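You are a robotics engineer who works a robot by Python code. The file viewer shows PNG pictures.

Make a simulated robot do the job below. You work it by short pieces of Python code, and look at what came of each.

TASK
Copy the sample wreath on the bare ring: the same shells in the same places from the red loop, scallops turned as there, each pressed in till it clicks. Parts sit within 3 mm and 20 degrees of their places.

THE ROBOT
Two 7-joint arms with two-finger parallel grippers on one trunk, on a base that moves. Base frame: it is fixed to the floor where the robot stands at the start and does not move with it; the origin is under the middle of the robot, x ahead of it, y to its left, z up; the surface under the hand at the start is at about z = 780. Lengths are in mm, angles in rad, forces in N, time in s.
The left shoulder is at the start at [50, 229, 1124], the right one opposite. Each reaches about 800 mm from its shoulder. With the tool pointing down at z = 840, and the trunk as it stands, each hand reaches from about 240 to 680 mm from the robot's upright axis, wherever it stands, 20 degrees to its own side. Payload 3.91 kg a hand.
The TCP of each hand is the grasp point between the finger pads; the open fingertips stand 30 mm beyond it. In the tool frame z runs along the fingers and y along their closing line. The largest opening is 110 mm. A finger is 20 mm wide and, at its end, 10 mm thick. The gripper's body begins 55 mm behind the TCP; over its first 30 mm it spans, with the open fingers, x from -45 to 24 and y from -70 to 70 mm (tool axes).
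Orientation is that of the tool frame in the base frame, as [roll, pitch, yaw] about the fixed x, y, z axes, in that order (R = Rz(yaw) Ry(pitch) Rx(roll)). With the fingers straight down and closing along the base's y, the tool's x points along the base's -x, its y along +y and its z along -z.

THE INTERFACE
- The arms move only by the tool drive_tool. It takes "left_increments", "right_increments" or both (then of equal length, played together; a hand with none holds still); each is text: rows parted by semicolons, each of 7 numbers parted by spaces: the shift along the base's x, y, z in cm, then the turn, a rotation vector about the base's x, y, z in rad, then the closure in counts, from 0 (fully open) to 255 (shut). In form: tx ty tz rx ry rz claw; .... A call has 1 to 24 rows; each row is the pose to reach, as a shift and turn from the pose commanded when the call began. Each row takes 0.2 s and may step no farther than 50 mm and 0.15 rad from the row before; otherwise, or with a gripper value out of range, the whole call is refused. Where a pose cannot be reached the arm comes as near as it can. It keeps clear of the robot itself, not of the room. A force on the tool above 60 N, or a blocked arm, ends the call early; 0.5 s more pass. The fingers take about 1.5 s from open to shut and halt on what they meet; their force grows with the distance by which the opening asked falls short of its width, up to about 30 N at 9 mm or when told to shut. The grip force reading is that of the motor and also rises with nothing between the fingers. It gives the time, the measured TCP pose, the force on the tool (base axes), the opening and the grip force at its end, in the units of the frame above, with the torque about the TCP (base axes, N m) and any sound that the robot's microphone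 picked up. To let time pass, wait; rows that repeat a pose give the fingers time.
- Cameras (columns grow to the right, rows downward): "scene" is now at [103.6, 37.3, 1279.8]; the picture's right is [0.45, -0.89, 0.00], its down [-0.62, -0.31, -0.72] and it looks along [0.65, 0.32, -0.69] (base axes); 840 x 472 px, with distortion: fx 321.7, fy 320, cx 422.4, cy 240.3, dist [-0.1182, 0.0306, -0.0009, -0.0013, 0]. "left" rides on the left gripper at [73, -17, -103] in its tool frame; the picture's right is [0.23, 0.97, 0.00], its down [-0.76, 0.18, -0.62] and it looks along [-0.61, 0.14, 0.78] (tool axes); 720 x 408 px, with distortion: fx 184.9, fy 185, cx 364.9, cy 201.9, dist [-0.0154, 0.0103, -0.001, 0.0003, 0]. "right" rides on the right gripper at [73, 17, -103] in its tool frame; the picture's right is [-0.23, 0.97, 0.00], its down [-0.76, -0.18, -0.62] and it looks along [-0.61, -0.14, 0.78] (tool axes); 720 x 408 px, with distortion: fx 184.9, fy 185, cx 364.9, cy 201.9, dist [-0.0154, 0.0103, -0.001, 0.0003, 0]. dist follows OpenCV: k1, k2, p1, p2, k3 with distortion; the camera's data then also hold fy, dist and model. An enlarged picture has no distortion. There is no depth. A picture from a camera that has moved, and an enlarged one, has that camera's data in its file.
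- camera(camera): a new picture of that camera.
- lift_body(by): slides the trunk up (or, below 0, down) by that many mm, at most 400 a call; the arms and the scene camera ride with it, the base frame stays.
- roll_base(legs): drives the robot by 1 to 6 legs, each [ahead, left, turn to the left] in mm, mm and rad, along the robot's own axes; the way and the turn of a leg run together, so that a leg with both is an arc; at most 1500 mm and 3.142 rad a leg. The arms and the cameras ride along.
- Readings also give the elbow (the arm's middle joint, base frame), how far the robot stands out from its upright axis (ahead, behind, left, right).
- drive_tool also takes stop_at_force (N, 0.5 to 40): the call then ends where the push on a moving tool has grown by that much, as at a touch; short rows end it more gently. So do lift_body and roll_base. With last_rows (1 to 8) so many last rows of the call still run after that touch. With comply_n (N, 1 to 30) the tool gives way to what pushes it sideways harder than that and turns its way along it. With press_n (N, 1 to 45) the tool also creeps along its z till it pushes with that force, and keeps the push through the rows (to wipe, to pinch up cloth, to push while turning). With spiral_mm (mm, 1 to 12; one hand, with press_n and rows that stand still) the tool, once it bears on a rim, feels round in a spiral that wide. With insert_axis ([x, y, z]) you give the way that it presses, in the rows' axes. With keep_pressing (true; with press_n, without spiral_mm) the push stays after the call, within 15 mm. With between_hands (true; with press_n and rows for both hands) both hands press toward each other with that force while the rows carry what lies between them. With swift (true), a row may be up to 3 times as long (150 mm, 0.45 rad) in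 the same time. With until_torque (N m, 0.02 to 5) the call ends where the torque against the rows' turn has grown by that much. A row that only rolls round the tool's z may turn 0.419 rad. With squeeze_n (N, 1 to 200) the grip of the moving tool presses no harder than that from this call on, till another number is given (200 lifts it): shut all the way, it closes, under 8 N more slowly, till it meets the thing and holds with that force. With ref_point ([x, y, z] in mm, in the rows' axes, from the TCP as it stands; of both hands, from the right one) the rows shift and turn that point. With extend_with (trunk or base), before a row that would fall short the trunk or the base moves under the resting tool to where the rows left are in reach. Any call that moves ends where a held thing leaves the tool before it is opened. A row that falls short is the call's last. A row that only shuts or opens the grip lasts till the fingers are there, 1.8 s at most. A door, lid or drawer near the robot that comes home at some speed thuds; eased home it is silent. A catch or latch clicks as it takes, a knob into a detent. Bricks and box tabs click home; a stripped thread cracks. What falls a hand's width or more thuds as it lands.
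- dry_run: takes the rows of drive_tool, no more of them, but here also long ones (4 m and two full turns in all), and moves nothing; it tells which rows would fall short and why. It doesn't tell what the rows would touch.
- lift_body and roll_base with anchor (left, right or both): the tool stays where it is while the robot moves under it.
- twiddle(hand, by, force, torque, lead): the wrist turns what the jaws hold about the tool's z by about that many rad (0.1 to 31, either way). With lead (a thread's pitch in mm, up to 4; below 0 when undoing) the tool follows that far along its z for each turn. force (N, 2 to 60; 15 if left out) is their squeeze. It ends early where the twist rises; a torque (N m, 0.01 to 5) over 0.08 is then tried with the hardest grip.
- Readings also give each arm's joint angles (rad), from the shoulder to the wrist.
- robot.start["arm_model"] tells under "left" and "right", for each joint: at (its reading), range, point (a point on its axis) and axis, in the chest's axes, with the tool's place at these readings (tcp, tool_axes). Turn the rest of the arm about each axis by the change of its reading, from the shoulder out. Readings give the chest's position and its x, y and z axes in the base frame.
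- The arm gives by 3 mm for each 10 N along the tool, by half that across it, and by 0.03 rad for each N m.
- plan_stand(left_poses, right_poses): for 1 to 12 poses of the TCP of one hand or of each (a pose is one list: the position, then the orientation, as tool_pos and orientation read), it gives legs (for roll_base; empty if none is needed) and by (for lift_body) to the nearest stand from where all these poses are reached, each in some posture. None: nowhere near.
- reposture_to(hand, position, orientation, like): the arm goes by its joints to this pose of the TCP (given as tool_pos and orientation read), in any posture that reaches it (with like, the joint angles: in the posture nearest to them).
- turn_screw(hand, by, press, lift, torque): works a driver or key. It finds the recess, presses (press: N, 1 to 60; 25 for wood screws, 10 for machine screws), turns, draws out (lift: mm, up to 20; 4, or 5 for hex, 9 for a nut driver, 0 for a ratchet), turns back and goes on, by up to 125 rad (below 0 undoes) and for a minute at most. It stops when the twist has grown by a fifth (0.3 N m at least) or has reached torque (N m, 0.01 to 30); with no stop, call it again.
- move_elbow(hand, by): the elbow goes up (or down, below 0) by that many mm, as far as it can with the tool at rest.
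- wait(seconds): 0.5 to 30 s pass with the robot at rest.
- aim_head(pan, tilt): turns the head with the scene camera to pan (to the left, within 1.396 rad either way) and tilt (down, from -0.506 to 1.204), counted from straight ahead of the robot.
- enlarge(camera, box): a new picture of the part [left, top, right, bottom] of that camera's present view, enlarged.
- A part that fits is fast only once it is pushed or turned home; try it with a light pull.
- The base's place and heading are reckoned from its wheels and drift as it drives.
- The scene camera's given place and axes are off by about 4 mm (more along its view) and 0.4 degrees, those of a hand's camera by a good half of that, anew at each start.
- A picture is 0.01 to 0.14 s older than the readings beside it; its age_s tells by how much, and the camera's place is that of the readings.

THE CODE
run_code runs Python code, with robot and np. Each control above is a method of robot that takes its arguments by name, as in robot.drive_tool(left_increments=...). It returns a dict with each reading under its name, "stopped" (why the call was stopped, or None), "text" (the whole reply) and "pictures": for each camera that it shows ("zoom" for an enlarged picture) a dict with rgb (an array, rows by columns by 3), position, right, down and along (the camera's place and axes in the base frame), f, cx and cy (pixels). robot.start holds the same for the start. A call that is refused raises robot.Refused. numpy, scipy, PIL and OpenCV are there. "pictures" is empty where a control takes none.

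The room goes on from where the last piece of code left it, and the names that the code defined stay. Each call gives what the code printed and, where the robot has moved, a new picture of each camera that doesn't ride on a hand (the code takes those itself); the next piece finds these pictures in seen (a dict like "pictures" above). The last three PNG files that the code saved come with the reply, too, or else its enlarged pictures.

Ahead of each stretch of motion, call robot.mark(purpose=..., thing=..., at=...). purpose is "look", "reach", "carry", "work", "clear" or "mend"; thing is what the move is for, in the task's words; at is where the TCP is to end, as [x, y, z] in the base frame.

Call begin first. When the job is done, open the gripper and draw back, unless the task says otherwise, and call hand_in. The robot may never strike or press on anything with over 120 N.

Request:
begin()

```text
The code runs in /workdir/runs/start0.
time_s: 0.0
left_tool_pos: [338.3, 346.4, 1118.9]
left_orientation: [-3.141, 0.001, 3.14]
left_wrist_force: [0.3, -0.8, 0.5]
left_moment: [0.02, 0.03, 0.02]
left_grip_width: 110.0
left_finger_force: 0.0
left_joint angles: [-0.042, 2.105, 0.375, 2.005, 2.187, -1.607, 0.56]
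left_elbow: [73.1, 489.2, 1288.4]
right_tool_pos: [414.4, 49.9, 1046.7]
right_orientation: [3.141, 0.0, -3.141]
right_wrist_force: [-0.3, 0.4, -0.1]
right_moment: [0.03, 0.04, 0.0]
right_grip_width: 110.0
right_finger_force: 0.0
right_joint angles: [1.691, 0.086, -1.353, 1.506, -1.463, 1.805, -1.695]
right_elbow: [358.0, -235.0, 1164.7]
trunk travel left (down, up): [-344.0, 159.0]
robot x, y, heading: [0.2, -1.4, -0.004]
stands out: [458.0, 295.0, 566.0, 295.0]
chest position: [-0.9, -0.5, 1123.1]
chest axes: [[1.0, 0.0, 0.0], [0.0, 1.0, 0.0], [0.0, 0.0, 1.0]]
head pan, tilt: [0.466, 0.764]
at 0 s; pictures: scene
```

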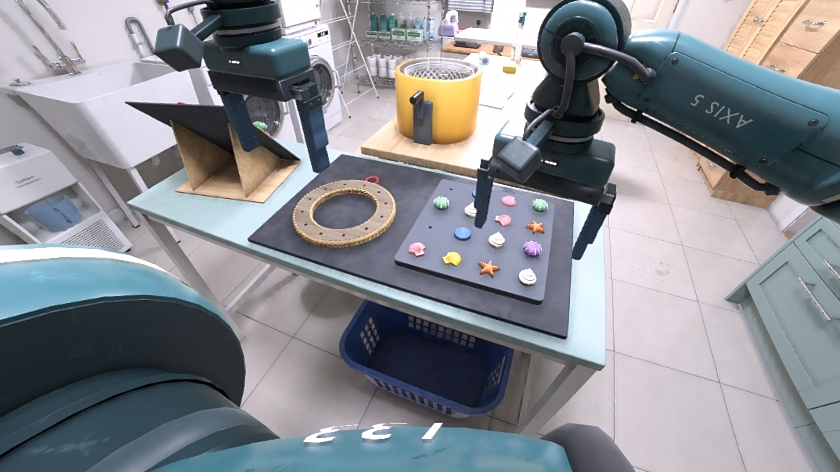

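```python
from PIL import Image
import cv2, json
def save(p,name):
    Image.fromarray(p['rgb']).save(name)
print(robot.start.keys())
print(robot.start['arm_model'])
s=robot.start['pictures']['scene']
print({k:v for k,v in s.items() if k!='rgb'})
r=robot.camera(camera='left'); pl=r['pictures']['left']; save(pl,'l.png'); print(r['text'])
r=robot.camera(camera='right'); pr=r['pictures']['right']; save(pr,'r.png')
r=robot.enlarge(camera='scene',box=[110,80,330,210]); z=r['pictures']['zoom']; save(z,'z.png'); print(r['text']); print({k:v for k,v in z.items() if k!='rgb'}, z['rgb'].shape)
```

```text
dict_keys(['stopped', 'text', 'time_s', 'left_tool_pos', 'left_orientation', 'left_wrist_force', 'left_moment', 'left_grip_width', 'left_finger_force', 'left_joint angles', 'left_elbow', 'right_tool_pos', 'right_orientation', 'right_wrist_force', 'right_moment', 'right_grip_width', 'right_finger_force', 'right_joint angles', 'right_elbow', 'trunk travel left (down, up)', 'robot x, y, heading', 'stands out', 'chest position', 'chest axes', 'head pan, tilt', 'pictures', 'arm_model'])
{'left': {'at': [-0.04189, 2.10539, 0.3749, 2.00486, 2.18742, -1.60675, 0.56077], 'range': [[-1.15192, 2.96706], [-0.40143, 2.56563], [-2.56563, 2.56563], [0.03491, 2.51327], [-2.86234, 2.86234], [-2.00713, 2.00713], [-3.00197, 3.00197]], 'point': [[50.0, 164.6, 0.0], [50.0, 229.0, 0.0], [52.0, 309.0, 47.3], [75.5, 492.0, 163.3], [165.1, 455.1, 178.4], [337.7, 346.7, 185.7], [337.8, 346.7, 130.7]], 'axis': [[0.0, -1.0, 0.0], [0.9991, 0.0, -0.0419], [-0.0213, -0.8605, -0.5091], [0.3323, 0.4741, -0.8153], [-0.8465, 0.5312, -0.0361], [-0.5315, -0.8471, 0.0], [-0.0002, 0.0001, 1.0]], 'slides': [False, False, False, False, False, False, False], 'tcp': [337.8, 346.7, -4.3], 'tool_axes': [[-1.0, -0.0004, -0.0002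], [-0.0004, 1.0, -0.0001], [0.0002, -0.0001, -1.0]]}, 'right': {'at': [1.69105, 0.08552, -1.35246, 1.50674, -1.46311, 1.80519, -1.69437], 'range': [[-1.15192, 2.96706], [-0.40143, 2.56563], [-2.56563, 2.56563], [0.03491, 2.51327], [-2.86234, 2.86234], [-2.00713, 2.00713], [-3.00197, 3.00197]], 'point': [[50.0, -164.6, 0.0], [50.0, -229.0, 0.0], [142.0, -236.9, 11.1], [357.8, -236.0, 41.6], [389.0, -146.3, 66.0], [413.5, 50.6, 113.4], [413.5, 50.6, 58.4]], 'axis': [[0.0, -1.0, 0.0], [0.12, 0.0, -0.9928], [0.9891, -0.0854, 0.1196], [-0.1355, -0.2159, 0.967], [0.12, 0.9652, 0.2323], [-0.9923, 0.1235, -0.0003], [0.0003, 0.0001, -1.0]], 'slides': [False, False, False, False, False, False, False], 'tcp': [413.5, 50.6, -76.6], 'tool_axes': [[-1.0, 0.0002, -0.0003], [0.0002, 1.0, 0.0001], [0.0003, 0.0001, -1.0]]}}
{'position': array([ 103.6,   37.3, 1279.8]), 'right': array([ 0.4488, -0.8936,  0.    ]), 'down': array([-0.6184, -0.3106, -0.7218]), 'along': array([ 0.6451,  0.324 , -0.6921]), 'f': 321.7, 'cx': 422.4, 'cy': 240.3, 'fy': 320.0, 'dist': array([-0.1182,  0.0306, -0.0009, -0.0013,  0.    ]), 'model': 'radial', 'age_s': 0.041}
taken
3.19 times; it has an f, cx and cy of its own
{'position': array([ 103.6,   37.3, 1279.8]), 'right': array([ 0.4488, -0.8936,  0.    ]), 'down': array([-0.6184, -0.3106, -0.7218]), 'along': array([ 0.6451,  0.324 , -0.6921]), 'f': 1026.7, 'cx': 1124.1, 'cy': 572.5, 'age_s': 0.041} (475, 840, 3)
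at 0 s; pictures: l.png, r.png, z.png
```

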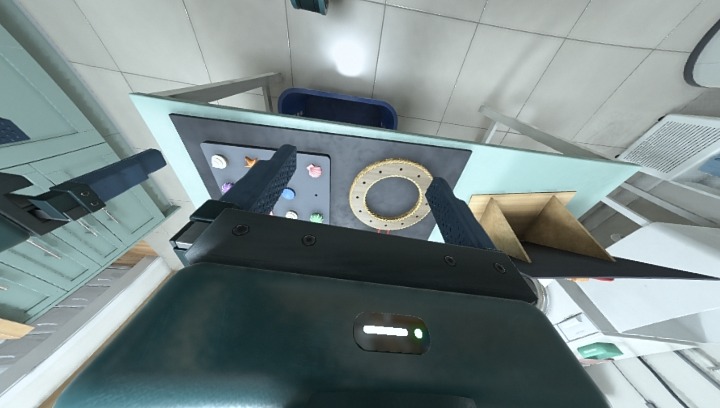

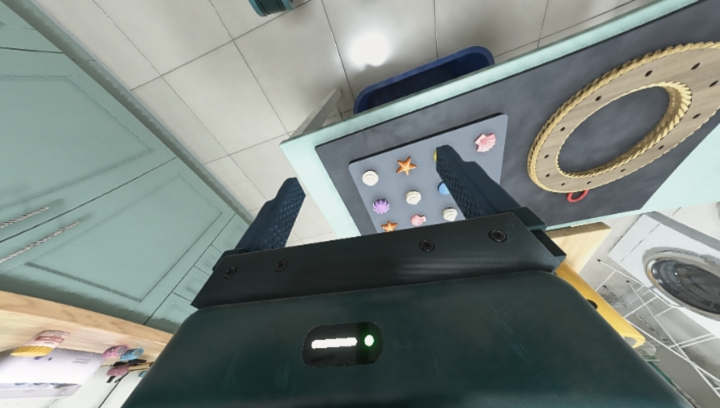

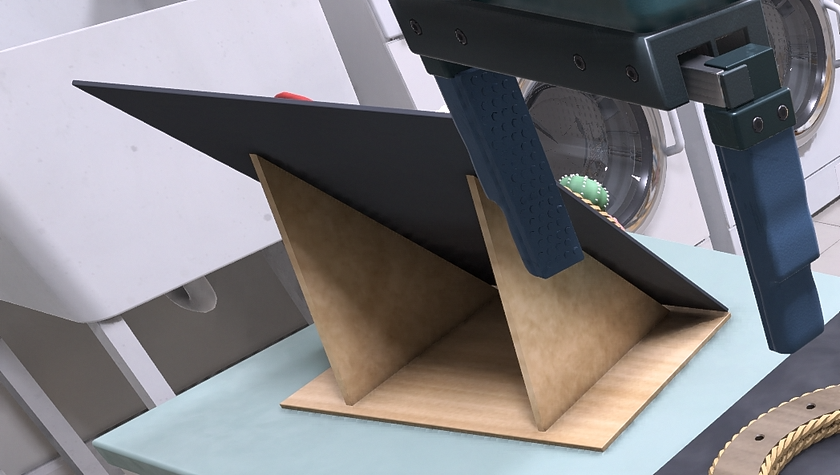

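```python
def zoom(cam,box,name):
    r=robot.enlarge(camera=cam,box=box); z=r['pictures']['zoom']; save(z,name); return z
zr=zoom('scene',[280,165,420,255],'z1.png')
zt=zoom('scene',[390,170,570,310],'z2.png')
ze=zoom('left',[440,160,720,320],'z3.png')
print({k:v for k,v in pl.items() if k!='rgb'})
```

```text
{'position': array([ 264.2,  329.2, 1222.8]), 'right': array([-0.2272,  0.9738, -0.002 ]), 'down': array([0.7621, 0.1792, 0.6222]), 'along': array([ 0.6063,  0.1398, -0.7829]), 'f': 184.9, 'cx': 364.9, 'cy': 201.9, 'fy': 185.0, 'dist': array([-0.0154,  0.0103, -0.001 ,  0.0003,  0.    ]), 'model': 'radial', 'age_s': 0.047}
at 0 s; pictures: z1.png, z2.png, z3.png
```

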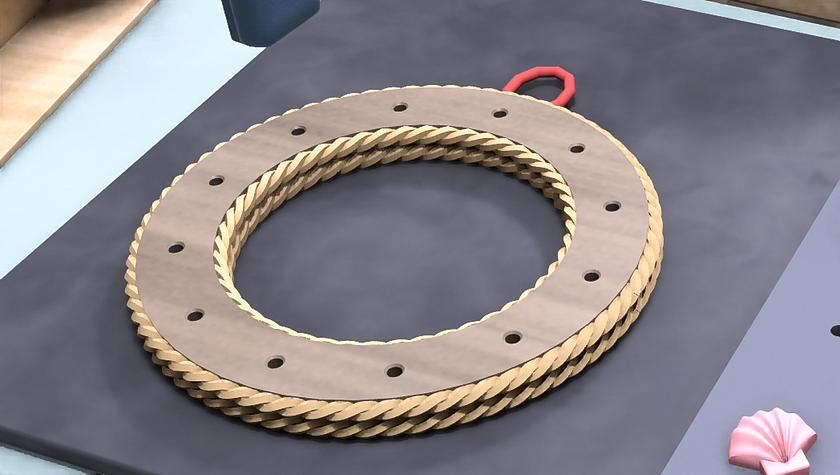

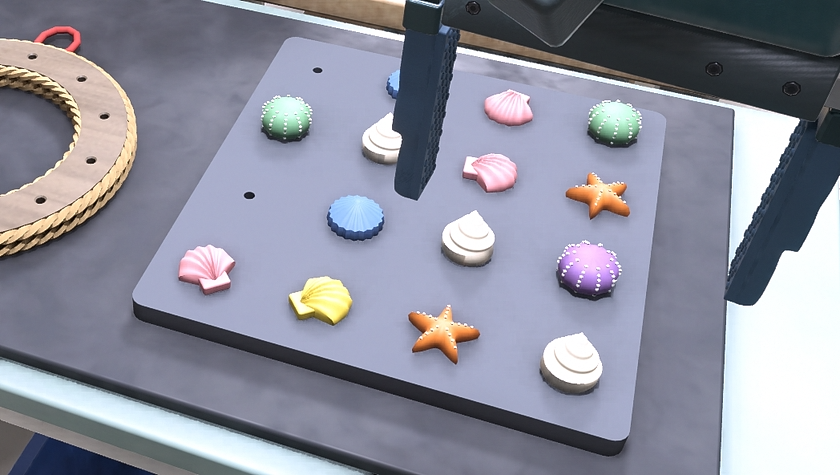

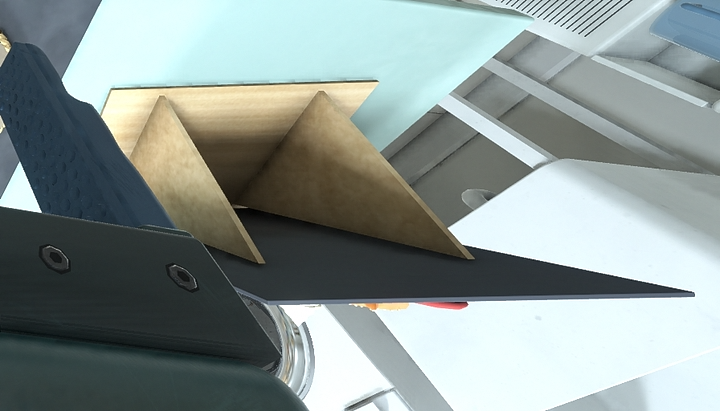

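```python
from scipy.spatial.transform import Rotation as Rot
from scipy.optimize import least_squares
def ray(p,u,v):
    f=p['f']; fy=p.get('fy',f)
    if 'dist' in p:
        K=np.array([[f,0,p['cx']],[0,fy,p['cy']],[0,0,1.]])
        xy=cv2.undistortPointsIter(np.array([[[u,v]]],float),K,np.array(p['dist']),None,None,(cv2.TERM_CRITERIA_COUNT|cv2.TERM_CRITERIA_EPS,100,1e-9))[0,0]
    else: xy=[(u-p['cx'])/f,(v-p['cy'])/fy]
    d=p['along']+xy[0]*p['right']+xy[1]*p['down']
    return np.array(p['position'],float),d/np.linalg.norm(d)
def onz(p,u,v,z):
    o,d=ray(p,u,v); return o+d*(z-o[2])/d[2]
def proj(p,X):
    X=np.atleast_2d(X)-p['position']
    x=X@p['right']/(X@p['along']); y=X@p['down']/(X@p['along'])
    if 'dist' in p:
        k1,k2,p1,p2,k3=p['dist']; r2=x*x+y*y; s=1+k1*r2+k2*r2**2+k3*r2**3
        x,y=x*s+2*p1*x*y+p2*(r2+2*x*x), y*s+p1*(r2+2*y*y)+2*p2*x*y
    return np.stack([p['cx']+p['f']*x,p['cy']+p.get('fy',p['f'])*y],1)
def tri(*obs):
    A=np.zeros((3,3));b=np.zeros(3);rs=[ray(*o) for o in obs]
    for o,d in rs:
        M=np.eye(3)-np.outer(d,d);A+=M;b+=M@o
    X=np.linalg.solve(A,b)
    return X.round(1),[round(float(np.linalg.norm(np.cross(X-o,d))),1) for o,d in rs]
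np.set_printoptions(suppress=True,precision=2,linewidth=150)
print('top left corner',tri((z,74,83),(ze,694,294)))
print('base near-left',tri((z,281,405),(ze,379,81)))
print('base near-right',tri((z,603,448),(ze,111,89)))
print('gusset top L',tri((z,254,154),(ze,471,259)))
print('gusset top R',tri((z,471,176),(ze,261,263)))
print('base far right',onz(z,729,313,785))
print('table corner',tri((z,93,443),(ze,533,18)))
holes=[(500,113),(577,148),(612,206),(591,275),(513,338),(395,371),(276,362),(196,315),(176,247),(216,180),(298,131),(401,107)]
for zz in (800,805,810):
    H=np.array([onz(zr,*h,zz) for h in holes]); print(zz,H.mean(0),np.linalg.norm(H-H.mean(0),axis=1))
zl=zoom('left',[335,145,455,240],'z1.png')
zrr=zoom('right',[510,30,720,220],'z2.png')
zrt=zoom('right',[330,100,520,240],'z3.png')
```

```text
top left corner (array([ 420.5,  951.7, 1051.4]), [1.1, 1.1])
base near-left (array([425.8, 988. , 788.5]), [1.7, 1.7])
base near-right (array([509. , 711.1, 780.5]), [1.3, 1.3])
gusset top L (array([482.8, 927.2, 988.3]), [2.0, 2.0])
gusset top R (array([551.7, 798.5, 969.1]), [1.6, 1.6])
base far right [713.96 761.92 785.  ]
table corner (array([ 325.9, 1068.5,  788.8]), [0.7, 0.7])
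800 [569.69 484.36 800.  ] [101.29 101.25 101.41 101.42 102.24 101.88 101.33 101.21 101.85 102.31 101.65 101.42]
805 [564.84 479.7  805.  ] [100.24 100.19 100.35 100.36 101.17 100.82 100.27 100.15 100.79 101.24 100.59 100.37]
810 [559.98 475.04 810.  ] [ 99.18  99.14  99.29  99.31 100.11  99.76  99.22  99.1   99.73 100.18  99.53  99.31]
at 0 s; pictures: z1.png, z2.png, z3.png
```

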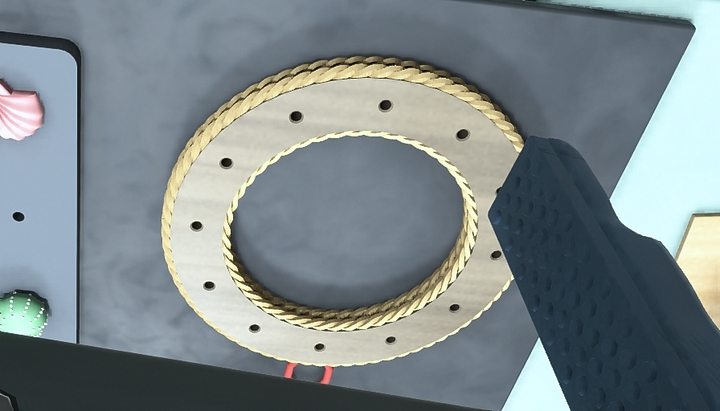

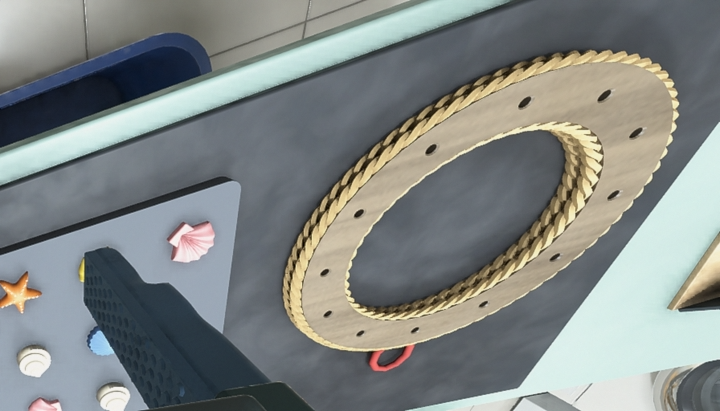

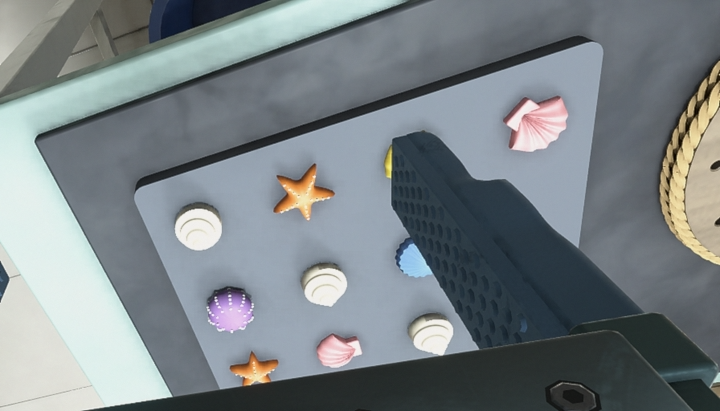

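```python
for nm,uv in dict(nearL=(128,203),nearR=(604,365),farR=(603,208),mid=(350,285),matNL=(248,239),matNR=(567,335),matFL=(342,154),matFR=(574,203)).items():
    print(nm,onz(s,*uv,780))
print('easel base',onz(z,281,405,785),onz(z,603,448,785),onz(z,729,313,785),onz(ze,379,81,785),onz(ze,111,89,785))
print('gusset feet',onz(z,349,405,785),onz(z,542,431,785),onz(z,497,288,785),onz(z,668,312,785))
hl=[(319.5,347),(254.5,328),(209,285.5),(196,226),(226,163),(296,116.5),(385.5,105),(462,134),None,(496,254),(454,307.5),(390.5,340)]
hr=[(415,330),(360.5,333.5),(327,314),(325,272.5),(359,213.5),(431,149.5),(525,102.5),(604,95.5),(636,133),(614,195),(555,257.5),(483,304.5)]
for a,b,c in zip(holes,hl,hr):
    o=[(zr,*a),(zrr,*c)]+([(zl,*b)] if b else [])
    print(tri(*o))
print('loop',tri((zr,540,88),(zrr,391,356)))
print('tray hole',tri((zt,249,195.5),(zl,18.5,216.5)))
print('star',tri((zt,443,326),(zrt,303,193)))
print('tray corners',tri((zt,134,297),(zrt,600,45)),tri((zt,624,438),(zrt,136,190)))
for uv in [(317,70),(249,195.5),(293,37),(665,113)]: print(onz(zt,*uv,800))
print('basket',[onz(s,*uv,250) for uv in [(340,350),(490,412)]], 'legs', onz(s,520,430,0),onz(s,240,345,0))
```

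```text
nearL [ 332.2  1082.41  780.  ]
nearR [ 435.72 -134.06  780.  ]
farR [891.86 -97.31 780.  ]
mid [390.85 341.34 780.  ]
matNL [390.89 635.94 780.  ]
matNR [467.05 -65.69 780.  ]
matFL [811.45 679.42 780.  ]
matFR [876.89 -22.65 780.  ]
easel base [428.77 992.26 785.  ] [506.51 704.49 785.  ] [713.96 761.92 785.  ] [426.22 995.46 785.  ] [505.31 707.7  785.  ]
gusset feet [454.38 941.27 785.  ] [500.92 766.57 785.  ] [648.92 998.44 785.  ] [689.46 814.83 785.  ]
(array([660.9, 488.3, 810.3]), [2.5, 2.3, 0.5])
(array([653.2, 437.4, 810. ]), [2.6, 2.4, 0.3])
(array([621.2, 397.2, 809.5]), [2.2, 2.1, 0.1])
(array([571.9, 378.1, 810.9]), [2.3, 2.2, 0.1])
(array([520.9, 386.1, 810.6]), [2.5, 2.4, 0.1])
(array([480.5, 418.5, 810.9]), [2.4, 2.4, 0.3])
(array([461.5, 466.3, 811.7]), [2.4, 2.4, 0.7])
(array([469.2, 516.7, 812.2]), [2.3, 2.2, 0.8])
(array([500.5, 553.9, 814.7]), [2.1, 2.1])
(array([549.4, 575.3, 812.5]), [2.3, 2.5, 1.2])
(array([601.2, 568. , 811.5]), [2.5, 2.6, 0.9])
(array([642.3, 536.2, 810.6]), [2.6, 2.5, 0.8])
loop (array([697.6, 487.8, 804.2]), [2.4, 2.4])
tray hole (array([596.4, 264.8, 801.5]), [1.3, 1.3])
star (array([530.8, 107.8, 811.6]), [1.0, 1.0])
tray corners (array([476. , 288.3, 804.6]), [2.3, 2.3]) (array([508.6,  -6.2, 798.3]), [0.3, 0.3])
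[755.59 282.41 800.  ]
[596.25 265.53 800.  ]
[790.23 318.58 800.  ]
[821.46  26.05 800.  ]
basket [array([442.47, 526.34, 250.  ]), array([477.26,  -5.78, 250.  ])] legs [ 552.96 -138.83    0.  ] [ 328.45 1056.2     0.  ]
at 0 s; pictures: none, as the robot has not moved
```

```python
zb=zoom('scene',[200,240,620,470],'z1.png')
zbl=zoom('left',[220,0,500,160],'z2.png')
zbr=zoom('right',[230,0,510,160],'z3.png')
```

```text
at 0 s; pictures: z1.png, z2.png, z3.png
```

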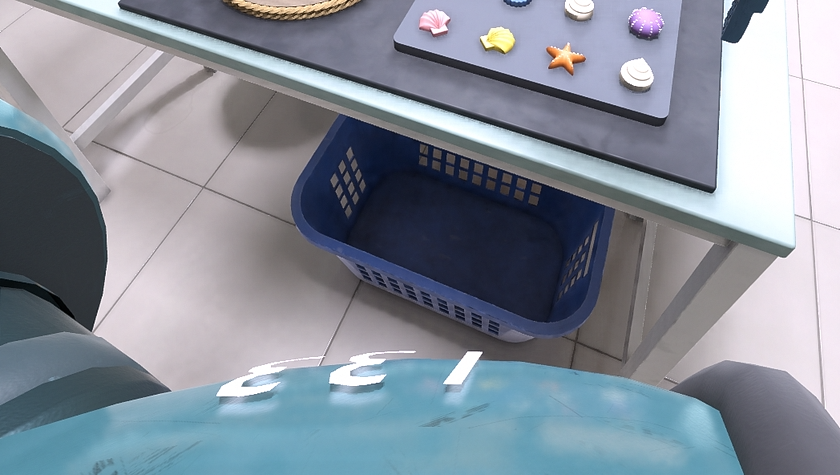

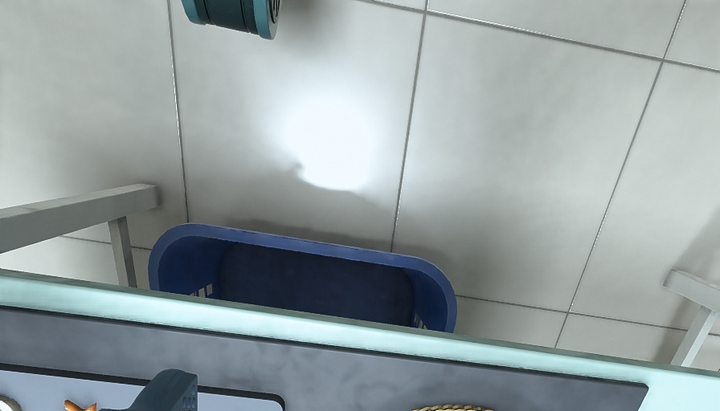

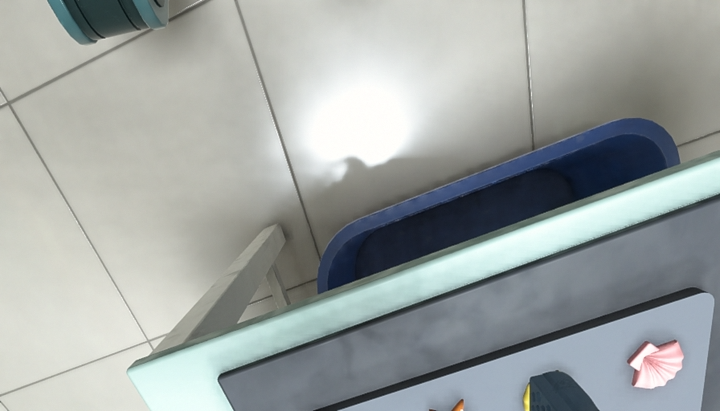

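```python
print('wheel',tri((zbl,274,35),(zbr,160,22)),onz(zbl,274,38,80),onz(zbl,195,22,80),onz(zbr,160,27,80),onz(zbr,85,43,80))
print('basket rim corner',tri((zb,303,230),(zbl,442,270),(zbr,655,122)),tri((zb,570,333),(zbl,168,232),(zbr,335,237)))
print('legs',onz(zbl,155,186,0),onz(zbl,672,272,0))
def Rdown(yaw,tilt=0):
    # yaw: azimuth in which the hand camera looks (tool -x); tilt: fingers lean that way
    return Rot.from_euler('z',yaw)*Rot.from_euler('y',-tilt)*Rot.from_matrix(np.diag([-1,1,-1.]))
def pose(p,R): return [float(x) for x in list(p)+list(R.as_euler('xyz'))]
H0=np.array([onz(zr,*h,811) for h in holes])
rp=[pose(list(H0[i][:2])+[845],Rdown(0.3)) for i in (0,5,7,9,10,11)]+[pose(p,Rdown(0)) for p in [(520,255,840),(540,30,840),(700,50,840),(775,135,840),(765,207,840)]]
lp=[pose((644,777,1127),Rdown(np.radians(129),0.15))]
print(robot.plan_stand(left_poses=lp,right_poses=rp))
print(robot.plan_stand(left_poses=lp,right_poses=rp[:9]))
```

```text
wheel (array([ 352.6,  269.1, 1522.9]), [127.6, 127.6]) [168.02 130.75  80.  ] [179.11  -0.91  80.  ] [ 135.28 -188.06   80.  ] [ 124.31 -313.9    80.  ]
basket rim corner (array([417. , 491.3, 264.6]), [12.2, 2.3, 11.8]) (array([458.5,  10.7, 283.8]), [13.7, 4.6, 13.0])
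legs [ 441.74 -106.97    0.  ] [ 338.22 1061.73    0.  ]
{'stopped': None, 'text': 'legs: None\nby: None', 'legs': None, 'by': None, 'pictures': {}}
{'stopped': None, 'text': 'legs: None\nby: None', 'legs': None, 'by': None, 'pictures': {}}
at 0 s; pictures: scene
```

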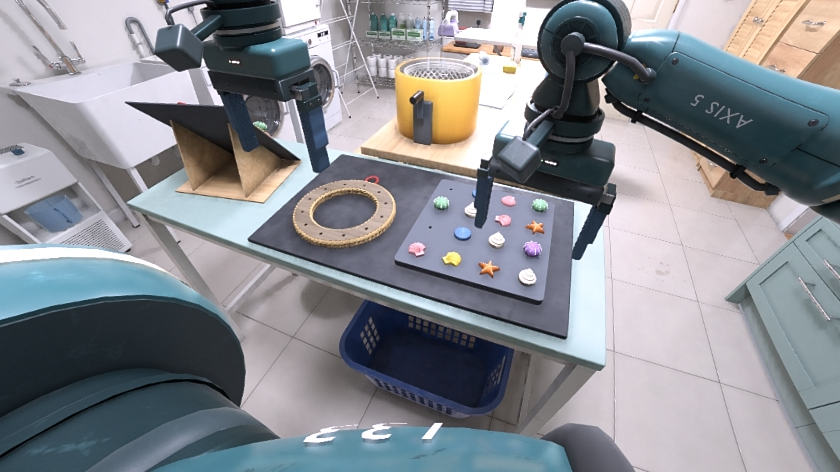

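```python
AM=robot.start['arm_model']
def fk(hand,q,full=False):
    m=AM[hand]; R=np.eye(3); t=np.zeros(3); pts=[]
    for i in range(7):
        a=np.array(m['axis'][i]);p=np.array(m['point'][i]); pts.append(R@p+t)
        Ri=cv2.Rodrigues(a/np.linalg.norm(a)*(q[i]-m['at'][i]))[0]
        t=t+R@(p-Ri@p); R=R@Ri
    P=R@np.array(m['tcp'])+t; RR=R@np.array(m['tool_axes']).T
    return (P,RR,pts) if full else (P,RR)
def ik(hand,p,R,stand,q0,marg=0.05):
    bx,by,h,cz=stand; Rb=Rot.from_euler('z',h).as_matrix()
    pc=Rb.T@(np.array(p)-[bx,by,cz]); Rc=Rb.T@R.as_matrix(); rg=np.array(AM[hand]['range'])
    q0=np.clip(q0,rg[:,0]+marg+1e-3,rg[:,1]-marg-1e-3)
    def f(q):
        P,RR=fk(hand,q); return np.r_[P-pc,200*cv2.Rodrigues(RR@Rc.T)[0].ravel(),0.5*(q-q0)]
    r=least_squares(f,q0,bounds=(rg[:,0]+marg,rg[:,1]-marg),max_nfev=60)
    el=Rb@fk(hand,r.x,True)[2][3]+[bx,by,cz]
    return r.x,float(np.linalg.norm(r.fun[:6])),el
ql=np.array(robot.start['left_joint angles']); qr=np.array(robot.start['right_joint angles'])
print('floor at picture top',onz(pr,360,0,0),onz(pr,330,0,0),onz(pl,280,0,0))
print(robot.plan_stand(left_poses=lp)['text']);print(robot.plan_stand(right_poses=rp)['text'])
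for stand in [(130,450,0.1,1123),(150,450,0.1,1123)]:
    print(stand)
    for p in rp:
        q,e,el=ik('right',p[:3],Rot.from_euler('xyz',p[3:]),stand,qr); print(np.array(p[:3]),q,round(e,1),el)
    for yaw in (90,110,129):
        for tilt in (0,0.15):
            q,e,el=ik('left',(644,777,1127),Rdown(np.radians(yaw),tilt),stand,ql); print('L',yaw,tilt,q,round(e,1),el)
```

```text
floor at picture top [158.22  89.16   0.  ] [129.22 -35.34   0.  ] [164.04 -91.92   0.  ]
legs: [[75.0, 375.0, 0.0], [0.0, 0.0, -0.524]]
by: 100.0
legs: [[75.0, 300.0, 0.0], [0.0, 0.0, 1.047]]
by: 0.0
(130, 450, 0.1, 1123)
[657.46 484.22 845.  ] [ 1.4   0.17 -1.59  1.18 -1.71  1.46 -2.33] 0.0 [ 508.75  225.33 1070.11]
[478.53 415.51 845.  ] [ 1.35  0.53 -1.65  2.07 -1.83  1.5  -1.78] 0.0 [ 486.05  116.1  1060.91]
[468.81 514.64 845.  ] [ 1.34  0.2  -1.63  1.84 -1.82  1.53 -1.69] 0.0 [ 504.69  216.59 1051.17]
[549.34 573.6  845.  ] [ 1.39 -0.   -1.63  1.37 -1.74  1.48 -1.96] 0.0 [ 503.67  278.05 1065.63]
[599.33 564.87 845.  ] [ 1.37 -0.01 -1.58  1.19 -1.75  1.49 -2.13] 0.0 [ 502.42  281.63 1062.44]
[639.46 531.97 845.  ] [ 1.4   0.04 -1.6   1.11 -1.71  1.46 -2.27] 0.0 [ 506.38  264.66 1069.73]
[520. 255. 840.] [ 1.05  1.03 -1.29  2.13 -1.89  1.56 -1.98] 0.0 [ 382.44  -12.12 1039.71]
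[540.  30. 840.] [ 1.37  1.51 -1.66  1.84 -1.66  1.3  -2.7 ] 0.0 [ 271.23  -75.72 1113.39]
[700.  50. 840.] [ 1.34  0.99 -1.51  1.13 -1.63  1.4  -2.9 ] 0.0 [ 408.54   -1.89 1082.2 ]
[775. 135. 840.] [ 1.38  0.6  -1.5   0.7  -1.64  1.43 -2.94] 0.0 [ 480.21   96.36 1074.48]
[765. 207. 840.] [ 1.38  0.56 -1.52  0.87 -1.66  1.43 -2.73] 0.0 [ 484.83  107.07 1073.46]
L 90 0 [-1.01  2.52  1.22  1.16  1.98 -1.75  1.96] 0.0 [ 364.78  870.93 1256.76]
L 90 0.15 [-1.1   2.52  1.4   1.21  1.75 -1.86  2.03] 3.3 [ 375.1   871.2  1238.72]
L 110 0 [-1.01  2.52  1.22  1.16  1.98 -1.75  2.31] 0.0 [ 364.76  870.93 1256.79]
L 110 0.15 [-1.1   2.52  1.39  1.2   1.78 -1.88  2.36] 9.2 [ 375.15  871.23 1238.58]
L 129 0 [-1.01  2.52  1.22  1.16  1.98 -1.75  2.64] 0.0 [ 364.74  870.93 1256.81]
L 129 0.15 [-1.1   2.52  1.39  1.18  1.81 -1.89  2.68] 13.4 [ 375.21  871.26 1238.43]
(150, 450, 0.1, 1123)
[657.46 484.22 845.  ] [ 1.4   0.2  -1.59  1.28 -1.72  1.47 -2.25] 0.0 [ 528.34  214.9  1069.15]
[478.53 415.51 845.  ] [ 1.34  0.52 -1.65  2.13 -1.84  1.51 -1.72] 0.0 [ 505.78  117.02 1058.11]
[468.81 514.64 845.  ] [ 1.34  0.19 -1.64  1.9  -1.82  1.54 -1.62] 0.0 [ 524.58  219.62 1050.36]
[549.34 573.6  845.  ] [ 1.38  0.01 -1.63  1.44 -1.75  1.48 -1.89] 0.0 [ 523.84  275.5  1064.34]
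[599.33 564.87 845.  ] [ 1.37  0.01 -1.58  1.28 -1.76  1.5  -2.06] 0.0 [ 523.    275.17 1059.91]
[639.46 531.97 845.  ] [ 1.36  0.07 -1.55  1.21 -1.77  1.5  -2.2 ] 0.0 [ 525.42  254.88 1059.29]
[520. 255. 840.] [ 1.04  1.06 -1.31  2.2  -1.89  1.55 -1.94] 0.0 [ 395.51  -18.32 1043.14]
[540.  30. 840.] [ 1.37  1.57 -1.67  1.91 -1.68  1.28 -2.68] 0.0 [ 273.73  -79.24 1116.79]
[700.  50. 840.] [ 1.34  1.06 -1.53  1.25 -1.63  1.39 -2.85] 0.0 [ 412.09  -16.21 1085.58]
[775. 135. 840.] [ 1.37  0.7  -1.51  0.89 -1.65  1.42 -2.85] 0.0 [ 485.36   68.4  1075.15]
[765. 207. 840.] [ 1.38  0.64 -1.53  1.03 -1.67  1.43 -2.65] 0.0 [ 494.08   84.3  1073.77]
L 90 0 [-0.83  2.52  0.94  1.27  2.16 -1.62  1.94] 0.0 [ 359.49  870.5  1290.12]
L 90 0.15 [-0.91  2.52  1.11  1.3   1.95 -1.74  2.03] 0.0 [ 371.87  870.35 1275.68]
L 110 0 [-0.83  2.52  0.94  1.27  2.16 -1.62  2.29] 0.0 [ 359.48  870.5  1290.14]
L 110 0.15 [-1.01  2.52  1.24  1.25  1.89 -1.84  2.38] 0.0 [ 384.06  870.73 1258.15]
L 129 0 [-0.83  2.52  0.94  1.27  2.16 -1.62  2.62] 0.0 [ 359.47  870.5  1290.15]
L 129 0.15 [-1.1   2.52  1.4   1.2   1.82 -1.94  2.71] 0.1 [ 395.12  871.21 1238.66]
at 0 s; pictures: scene
```

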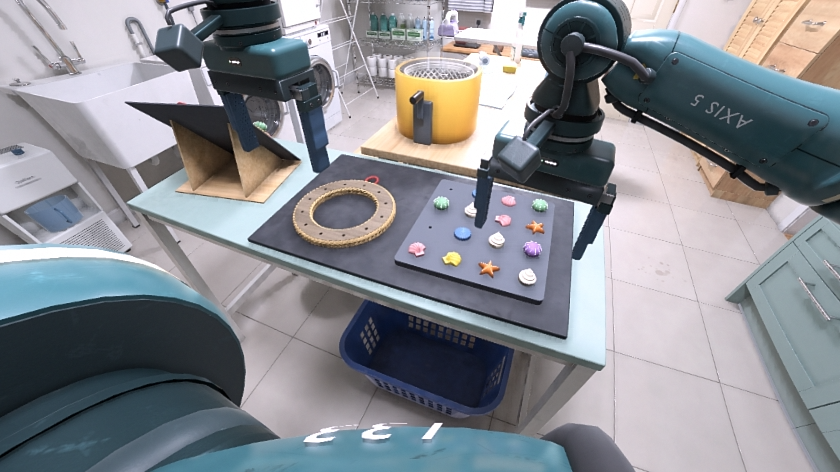

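```python
robot.mark(purpose='reach',thing='sample wreath and bare ring',at=[537,521,1047])
r=robot.roll_base(legs=[[151,424,0.1]]); print(r['text'])
r=robot.aim_head(pan=-0.33,tilt=0.88); print(r['text']); last=r
```

```text
time_s: 7.9
left_tool_pos: [418.0, 756.8, 1119.6]
left_orientation: [3.141, 0.0, -3.048]
left_wrist_force: [0.0, 0.5, 0.0]
left_moment: [-0.02, 0.0, 0.02]
left_grip_width: 110.0
left_finger_force: 0.1
left_joint angles: [-0.042, 2.105, 0.375, 2.005, 2.187, -1.607, 0.56]
left_elbow: [145.9, 875.9, 1287.8]
right_tool_pos: [520.2, 468.8, 1046.3]
right_orientation: [3.141, -0.001, -3.05]
right_wrist_force: [0.1, 0.4, -0.1]
right_moment: [0.01, 0.01, 0.02]
right_grip_width: 110.0
right_finger_force: 0.1
right_joint angles: [1.691, 0.086, -1.353, 1.506, -1.463, 1.805, -1.695]
right_elbow: [490.3, 177.8, 1164.6]
trunk travel left (down, up): [-344.0, 159.0]
robot x, y, heading: [114.4, 378.2, 0.096]
stands out: [459.0, 295.0, 566.0, 295.0]
chest position: [114.4, 379.5, 1123.6]
chest axes: [[0.9956, 0.0932, 0.0], [-0.0932, 0.9956, 0.0], [0.0, 0.0, 1.0]]
head pan, tilt: [0.466, 0.764]
stops so far: 1
stopped in leg 1: the robot was blocked (the scanner: something stands in the base's way); the commanded pose is now the measured one
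time_s: 9.5
left_tool_pos: [418.0, 756.8, 1119.6]
left_orientation: [3.141, 0.0, -3.048]
left_wrist_force: [0.7, -0.6, -0.9]
left_moment: [0.01, 0.01, 0.02]
left_grip_width: 110.0
left_finger_force: 0.2
left_joint angles: [-0.042, 2.105, 0.375, 2.005, 2.187, -1.607, 0.56]
left_elbow: [145.9, 875.9, 1287.8]
right_tool_pos: [520.2, 468.8, 1046.3]
right_orientation: [3.141, -0.001, -3.05]
right_wrist_force: [-0.5, -0.4, 0.5]
right_moment: [-0.01, 0.0, -0.03]
right_grip_width: 110.0
right_finger_force: 0.0
right_joint angles: [1.691, 0.086, -1.353, 1.506, -1.463, 1.805, -1.695]
right_elbow: [490.3, 177.8, 1164.6]
trunk travel left (down, up): [-344.0, 159.0]
robot x, y, heading: [114.4, 378.2, 0.096]
stands out: [458.0, 295.0, 566.0, 295.0]
chest position: [114.4, 379.5, 1123.6]
chest axes: [[0.9956, 0.0932, 0.0], [-0.0932, 0.9956, 0.0], [0.0, 0.0, 1.0]]
head pan, tilt: [-0.33, 0.88]
stops so far: 1
at 9 s; pictures: scene
```

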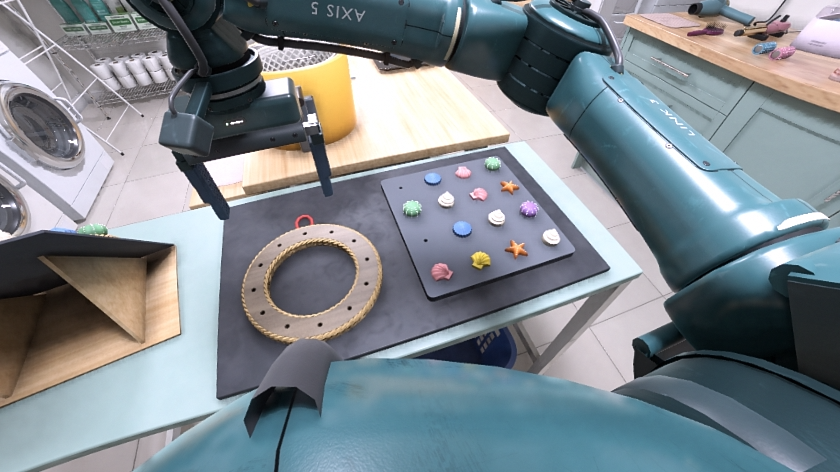

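```python
s1=seen['scene']; print({k:v for k,v in s1.items() if k!='rgb'})
zr1=zoom('scene',[230,205,395,350],'z1.png')
zt1=zoom('scene',[375,145,585,305],'z2.png')
pl1=robot.camera(camera='left')['pictures']['left']; save(pl1,'z3.png')
stand=(114.4,379.5,0.0935,1123.6)
def campic(hand,p,R):
    sg=1 if hand=='left' else -1
    return dict(position=np.array(p)+R.apply([73,-17*sg,-103]),right=R.apply([0.227*sg,0.974,0]),down=R.apply([-0.762,0.179*sg,-0.622]),along=R.apply([-0.606,0.14*sg,0.783]),f=184.9,cx=364.9,cy=201.9)
C=np.array([575,878,915.]); eu=np.array([-0.964*.66,-0.264*.66,0.75]); ev=np.array([-0.264,0.964,0])
for p,yaw,tilt in [((630,770,1127),125,0),((620,790,1140),115,0),((640,780,1100),120,0),((630,760,1100),110,0)]:
    R=Rdown(np.radians(yaw),tilt); q,e,el=ik('left',p,R,stand,ql); c=campic('left',p,R)
    print(p,yaw,q,round(e,1),el); print(proj(c,[C,C+140*eu,C-130*eu,C+130*ev,C-130*ev]).round().tolist())
```

```text
{'position': array([ 218.7,  364.7, 1270.6]), 'right': array([-0.23, -0.97,  0.  ]), 'down': array([-0.75,  0.18, -0.64]), 'along': array([ 0.62, -0.15, -0.77]), 'f': 321.7, 'cx': 422.4, 'cy': 240.3, 'fy': 320.0, 'dist': array([-0.12,  0.03, -0.  , -0.  ,  0.  ]), 'model': 'radial', 'age_s': 0.049}
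(630, 770, 1127) 125 [-0.87  2.52  0.86  1.05  2.16 -1.65  2.34] 0.0 [ 332.87  800.01 1281.96]
[[343.0, 177.0], [385.0, 235.0], [313.0, 136.0], [316.0, 218.0], [382.0, 118.0]]
(620, 790, 1140) 115 [-0.8   2.52  0.75  1.04  2.23 -1.65  2.09] 0.0 [ 321.61  800.23 1294.32]
[[355.0, 167.0], [405.0, 217.0], [322.0, 133.0], [336.0, 212.0], [385.0, 98.0]]
(640, 780, 1100) 120 [-0.92  2.52  0.84  1.03  2.16 -1.6   2.22] 0.0 [ 340.65  800.99 1270.87]
[[354.0, 186.0], [405.0, 246.0], [320.0, 145.0], [329.0, 229.0], [393.0, 121.0]]
(630, 760, 1100) 110 [-0.86  2.52  0.8   1.14  2.2  -1.56  2.11] 0.0 [ 332.19  800.69 1281.95]
[[355.0, 192.0], [410.0, 246.0], [320.0, 157.0], [340.0, 235.0], [379.0, 124.0]]
at 9 s; pictures: z1.png, z2.png, z3.png
```

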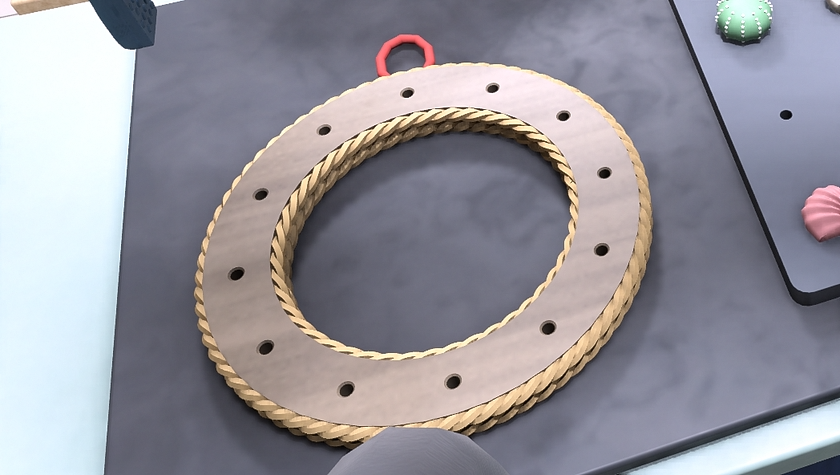

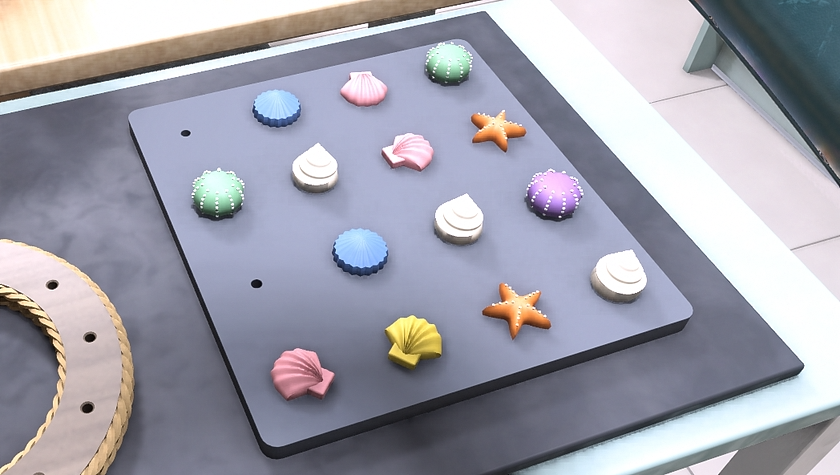

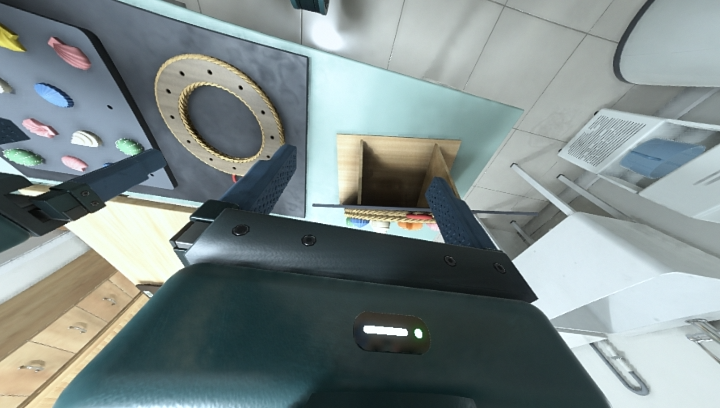

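```python
from scipy.interpolate import PchipInterpolator
cmd={h:[np.array(last[h+'_tool_pos']),Rot.from_euler('xyz',last[h+'_orientation']),0] for h in ('left','right')}
def meas(h,r=None):
    r=r or last; return np.array(r[h+'_tool_pos']),Rot.from_euler('xyz',r[h+'_orientation'])
def fmt(rows): return '; '.join(' '.join(f'{x:.4f}' for x in r[:6])+f' {int(round(r[6]))}' for r in rows)
def bez(P,t):
    P=[np.array(p,float) for p in P]
    while len(P)>1: P=[(1-t)*a+t*b for a,b in zip(P[:-1],P[1:])]
    return P[0]
def plan(h,p,R=None,claw=None,via=(),rv=None,vmax=40,wmax=0.135,nmin=3,rot_span=(0,1),claw_span=(0,1)):
    p0,R0,c0=cmd[h]; R=R0 if R is None else R; claw=c0 if claw is None else claw
    rv=(R*R0.inv()).as_rotvec() if rv is None else np.array(rv,float)
    ts=np.linspace(0,1,400); pts=np.array([bez([p0,*via,p],t) for t in ts])
    L=np.r_[0,np.cumsum(np.linalg.norm(np.diff(pts,axis=0),axis=1))]+ts*1e-6
    v=np.minimum(1,np.minimum(ts+.03,1.03-ts)/0.2); prof=np.r_[0,np.cumsum(v[1:]+v[:-1])]; prof/=prof[-1]
    for n in range(nmin,60):
        ss=np.interp(np.arange(n+1)/n,ts,prof)
        P=np.stack([np.interp(ss*L[-1],L,pts[:,k]) for k in range(3)],1)
        a=np.clip((ss-rot_span[0])/(rot_span[1]-rot_span[0]),0,1); b=np.clip((ss-claw_span[0])/(claw_span[1]-claw_span[0]),0,1)
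        if np.linalg.norm(np.diff(P,axis=0),axis=1).max()<=vmax and np.diff(a).max()*np.linalg.norm(rv)<=wmax: break
    return [list((P[i]-p0)/10)+list(rv*a[i])+[c0+(claw-c0)*b[i]] for i in range(1,n+1)]
def brief(r,h):
    print(h,'t',r['time_s'],'pos',r[h+'_tool_pos'],'ori',r[h+'_orientation'],'F',r[h+'_wrist_force'],'M',r[h+'_moment'],'w',r[h+'_grip_width'],'gf',r[h+'_finger_force'],'q',r[h+'_joint angles'],'chest z',r['chest position'][2])
    known=('time_s','left_','right_','trunk travel','robot x','stands out','chest ','head pan')
    for l in r['text'].split('\n'):
        if not l.startswith(known) or 'mean' in l: print('  >',l)
def run(h,rows,**kw):
    global last
    r=robot.drive_tool(**{h+'_increments':fmt(rows)},**kw); last=r; e=rows[-1]
    if r['stopped'] or 'commanded pose is now' in r['text'] or 'press_n' in kw or 'comply_n' in kw:
        cmd[h]=[*meas(h,r),e[6]]
    else: cmd[h]=[cmd[h][0]+10*np.array(e[:3]),Rot.from_rotvec(e[3:6])*cmd[h][1],e[6]]
    brief(r,h); return r
def dry(h,rows): print(len(rows),'rows:',robot.dry_run(**{h+'_increments':fmt(rows)})['text'])
rows=plan('left',(628,812,1140),Rdown(np.radians(120)),via=[(520,760,1150)])
dry('left',rows)
```

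```text
18 rows: every row is in reach
at 9 s; pictures: scene
```

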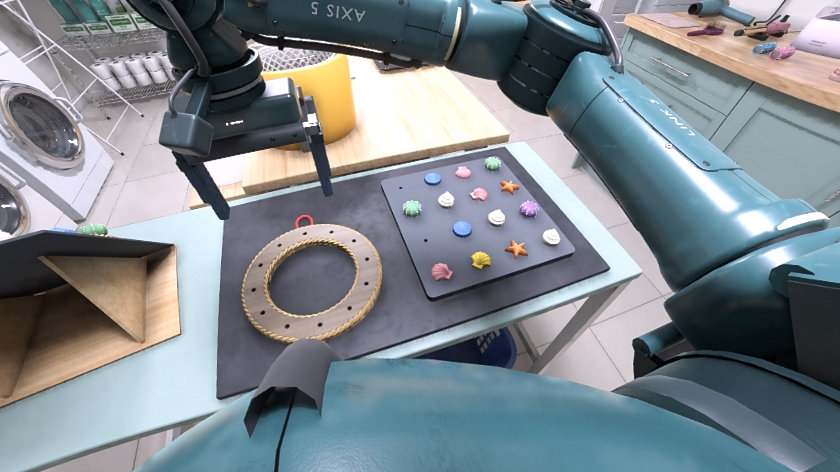

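```python
zlr1=zoom('left',[140,45,300,185],'z1.png')
robot.mark(purpose='look',thing='sample wreath',at=[628,812,1140])
r=run('left',rows)
pl2=robot.camera(camera='left')['pictures']['left']; save(pl2,'z2.png')
zs=zoom('left',[270,85,430,225],'z3.png')
```

```text
left t 13.4 pos [627.4, 812.2, 1139.5] ori [3.14, 0.004, -1.043] F [-0.4, -0.9, 0.4] M [0.0, 0.0, -0.03] w 110.0 gf 0.1 q [-0.829, 2.541, 0.716, 0.925, 2.251, -1.663, 2.096] chest z 1123.4
  > left joints allow a turn about the tool's z of: [5.061, -0.873]
  > stops so far: 1
at 13 s; pictures: scene, z1.png, z2.png, z3.png
```

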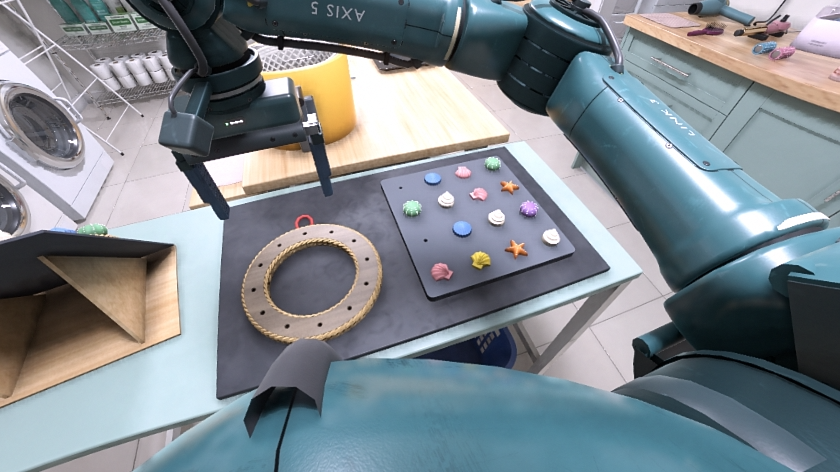

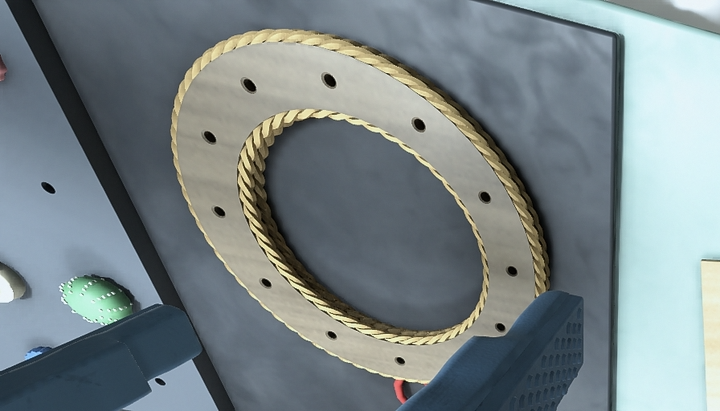

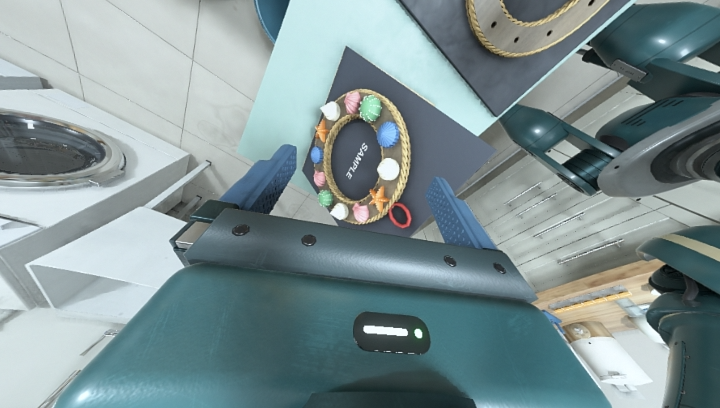

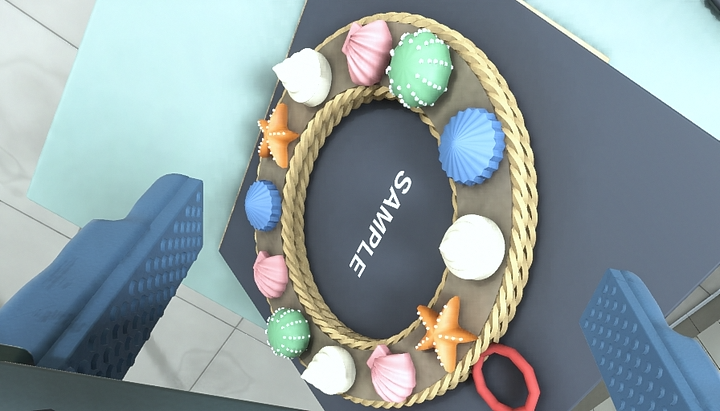

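```python
za=zoom('left',[310,82,400,133],'z1.png')
zb2=zoom('left',[290,150,380,215],'z2.png')
zc=zoom('left',[325,180,415,231],'z3.png')
```

```text
at 13 s; pictures: z1.png, z2.png, z3.png
```

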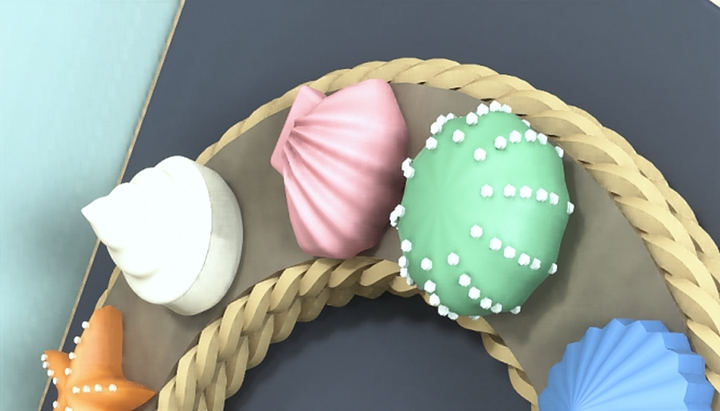

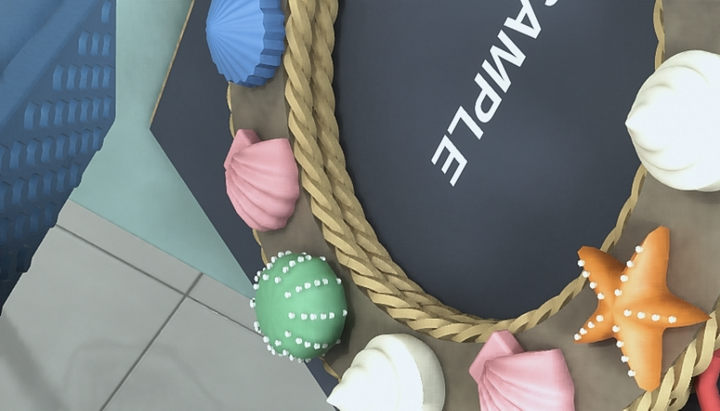

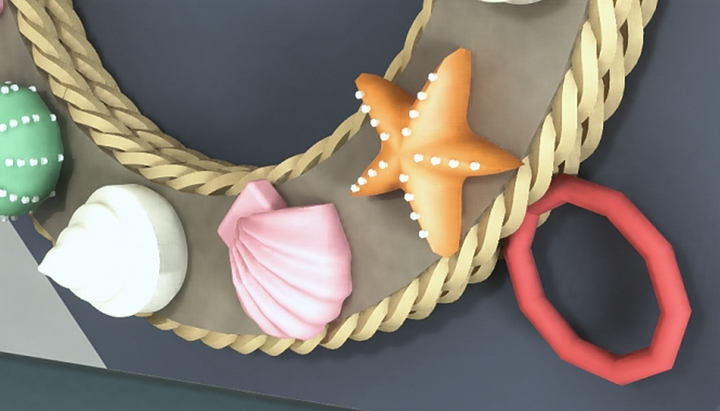

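```python
zs2=zoom('left',[300,35,510,245],'z1.png')
print({k:v for k,v in zs.items() if k!='rgb'})
A=onz(pl2,346.5,46,788); B=onz(zs,219,250,788); print(A,B,np.linalg.norm(A-B))
ev=(B-A)/np.linalg.norm(B-A)
o,d=ray(pl2,494,150); T=o+d*((A-o)@ev)/(d@ev); print(T,np.linalg.norm(T-A)); eu=(T-A)/np.linalg.norm(T-A); en=np.cross(ev,eu); print(eu,en,np.degrees(np.arcsin(eu[2])))
def rect(p,O,ex,ey,half,sc):
    g=np.arange(-half,half,1/sc); X,Y=np.meshgrid(g,-g)
    P=O+X[...,None]*ex+Y[...,None]*ey; uv=proj(p,P.reshape(-1,3)).reshape(*X.shape,2).astype(np.float32)
    return cv2.remap(p['rgb'],uv[...,0],uv[...,1],cv2.INTER_CUBIC)
Cb=(B+T)/2
im=rect(zs,Cb+en*30,ev,eu,170,2.6); Image.fromarray(im).save('z2.png')
```

```text
{'position': array([ 679. ,  756.3, 1242.9]), 'right': array([-0.73, -0.69, -0.  ]), 'down': array([-0.54,  0.57,  0.63]), 'along': array([-0.43,  0.46, -0.78]), 'f': 541.2, 'cx': 403.9, 'cy': 343.3, 'age_s': 0.031}
[712.48 771.92 788.  ] [ 633.45 1059.78  788.  ] 298.51029396563905
[ 513.98  717.42 1042.74] 327.50991065612544
[-0.61 -0.17  0.78] [0.75 0.21 0.63] 51.058988674411516
at 13 s; pictures: z1.png, z2.png
```

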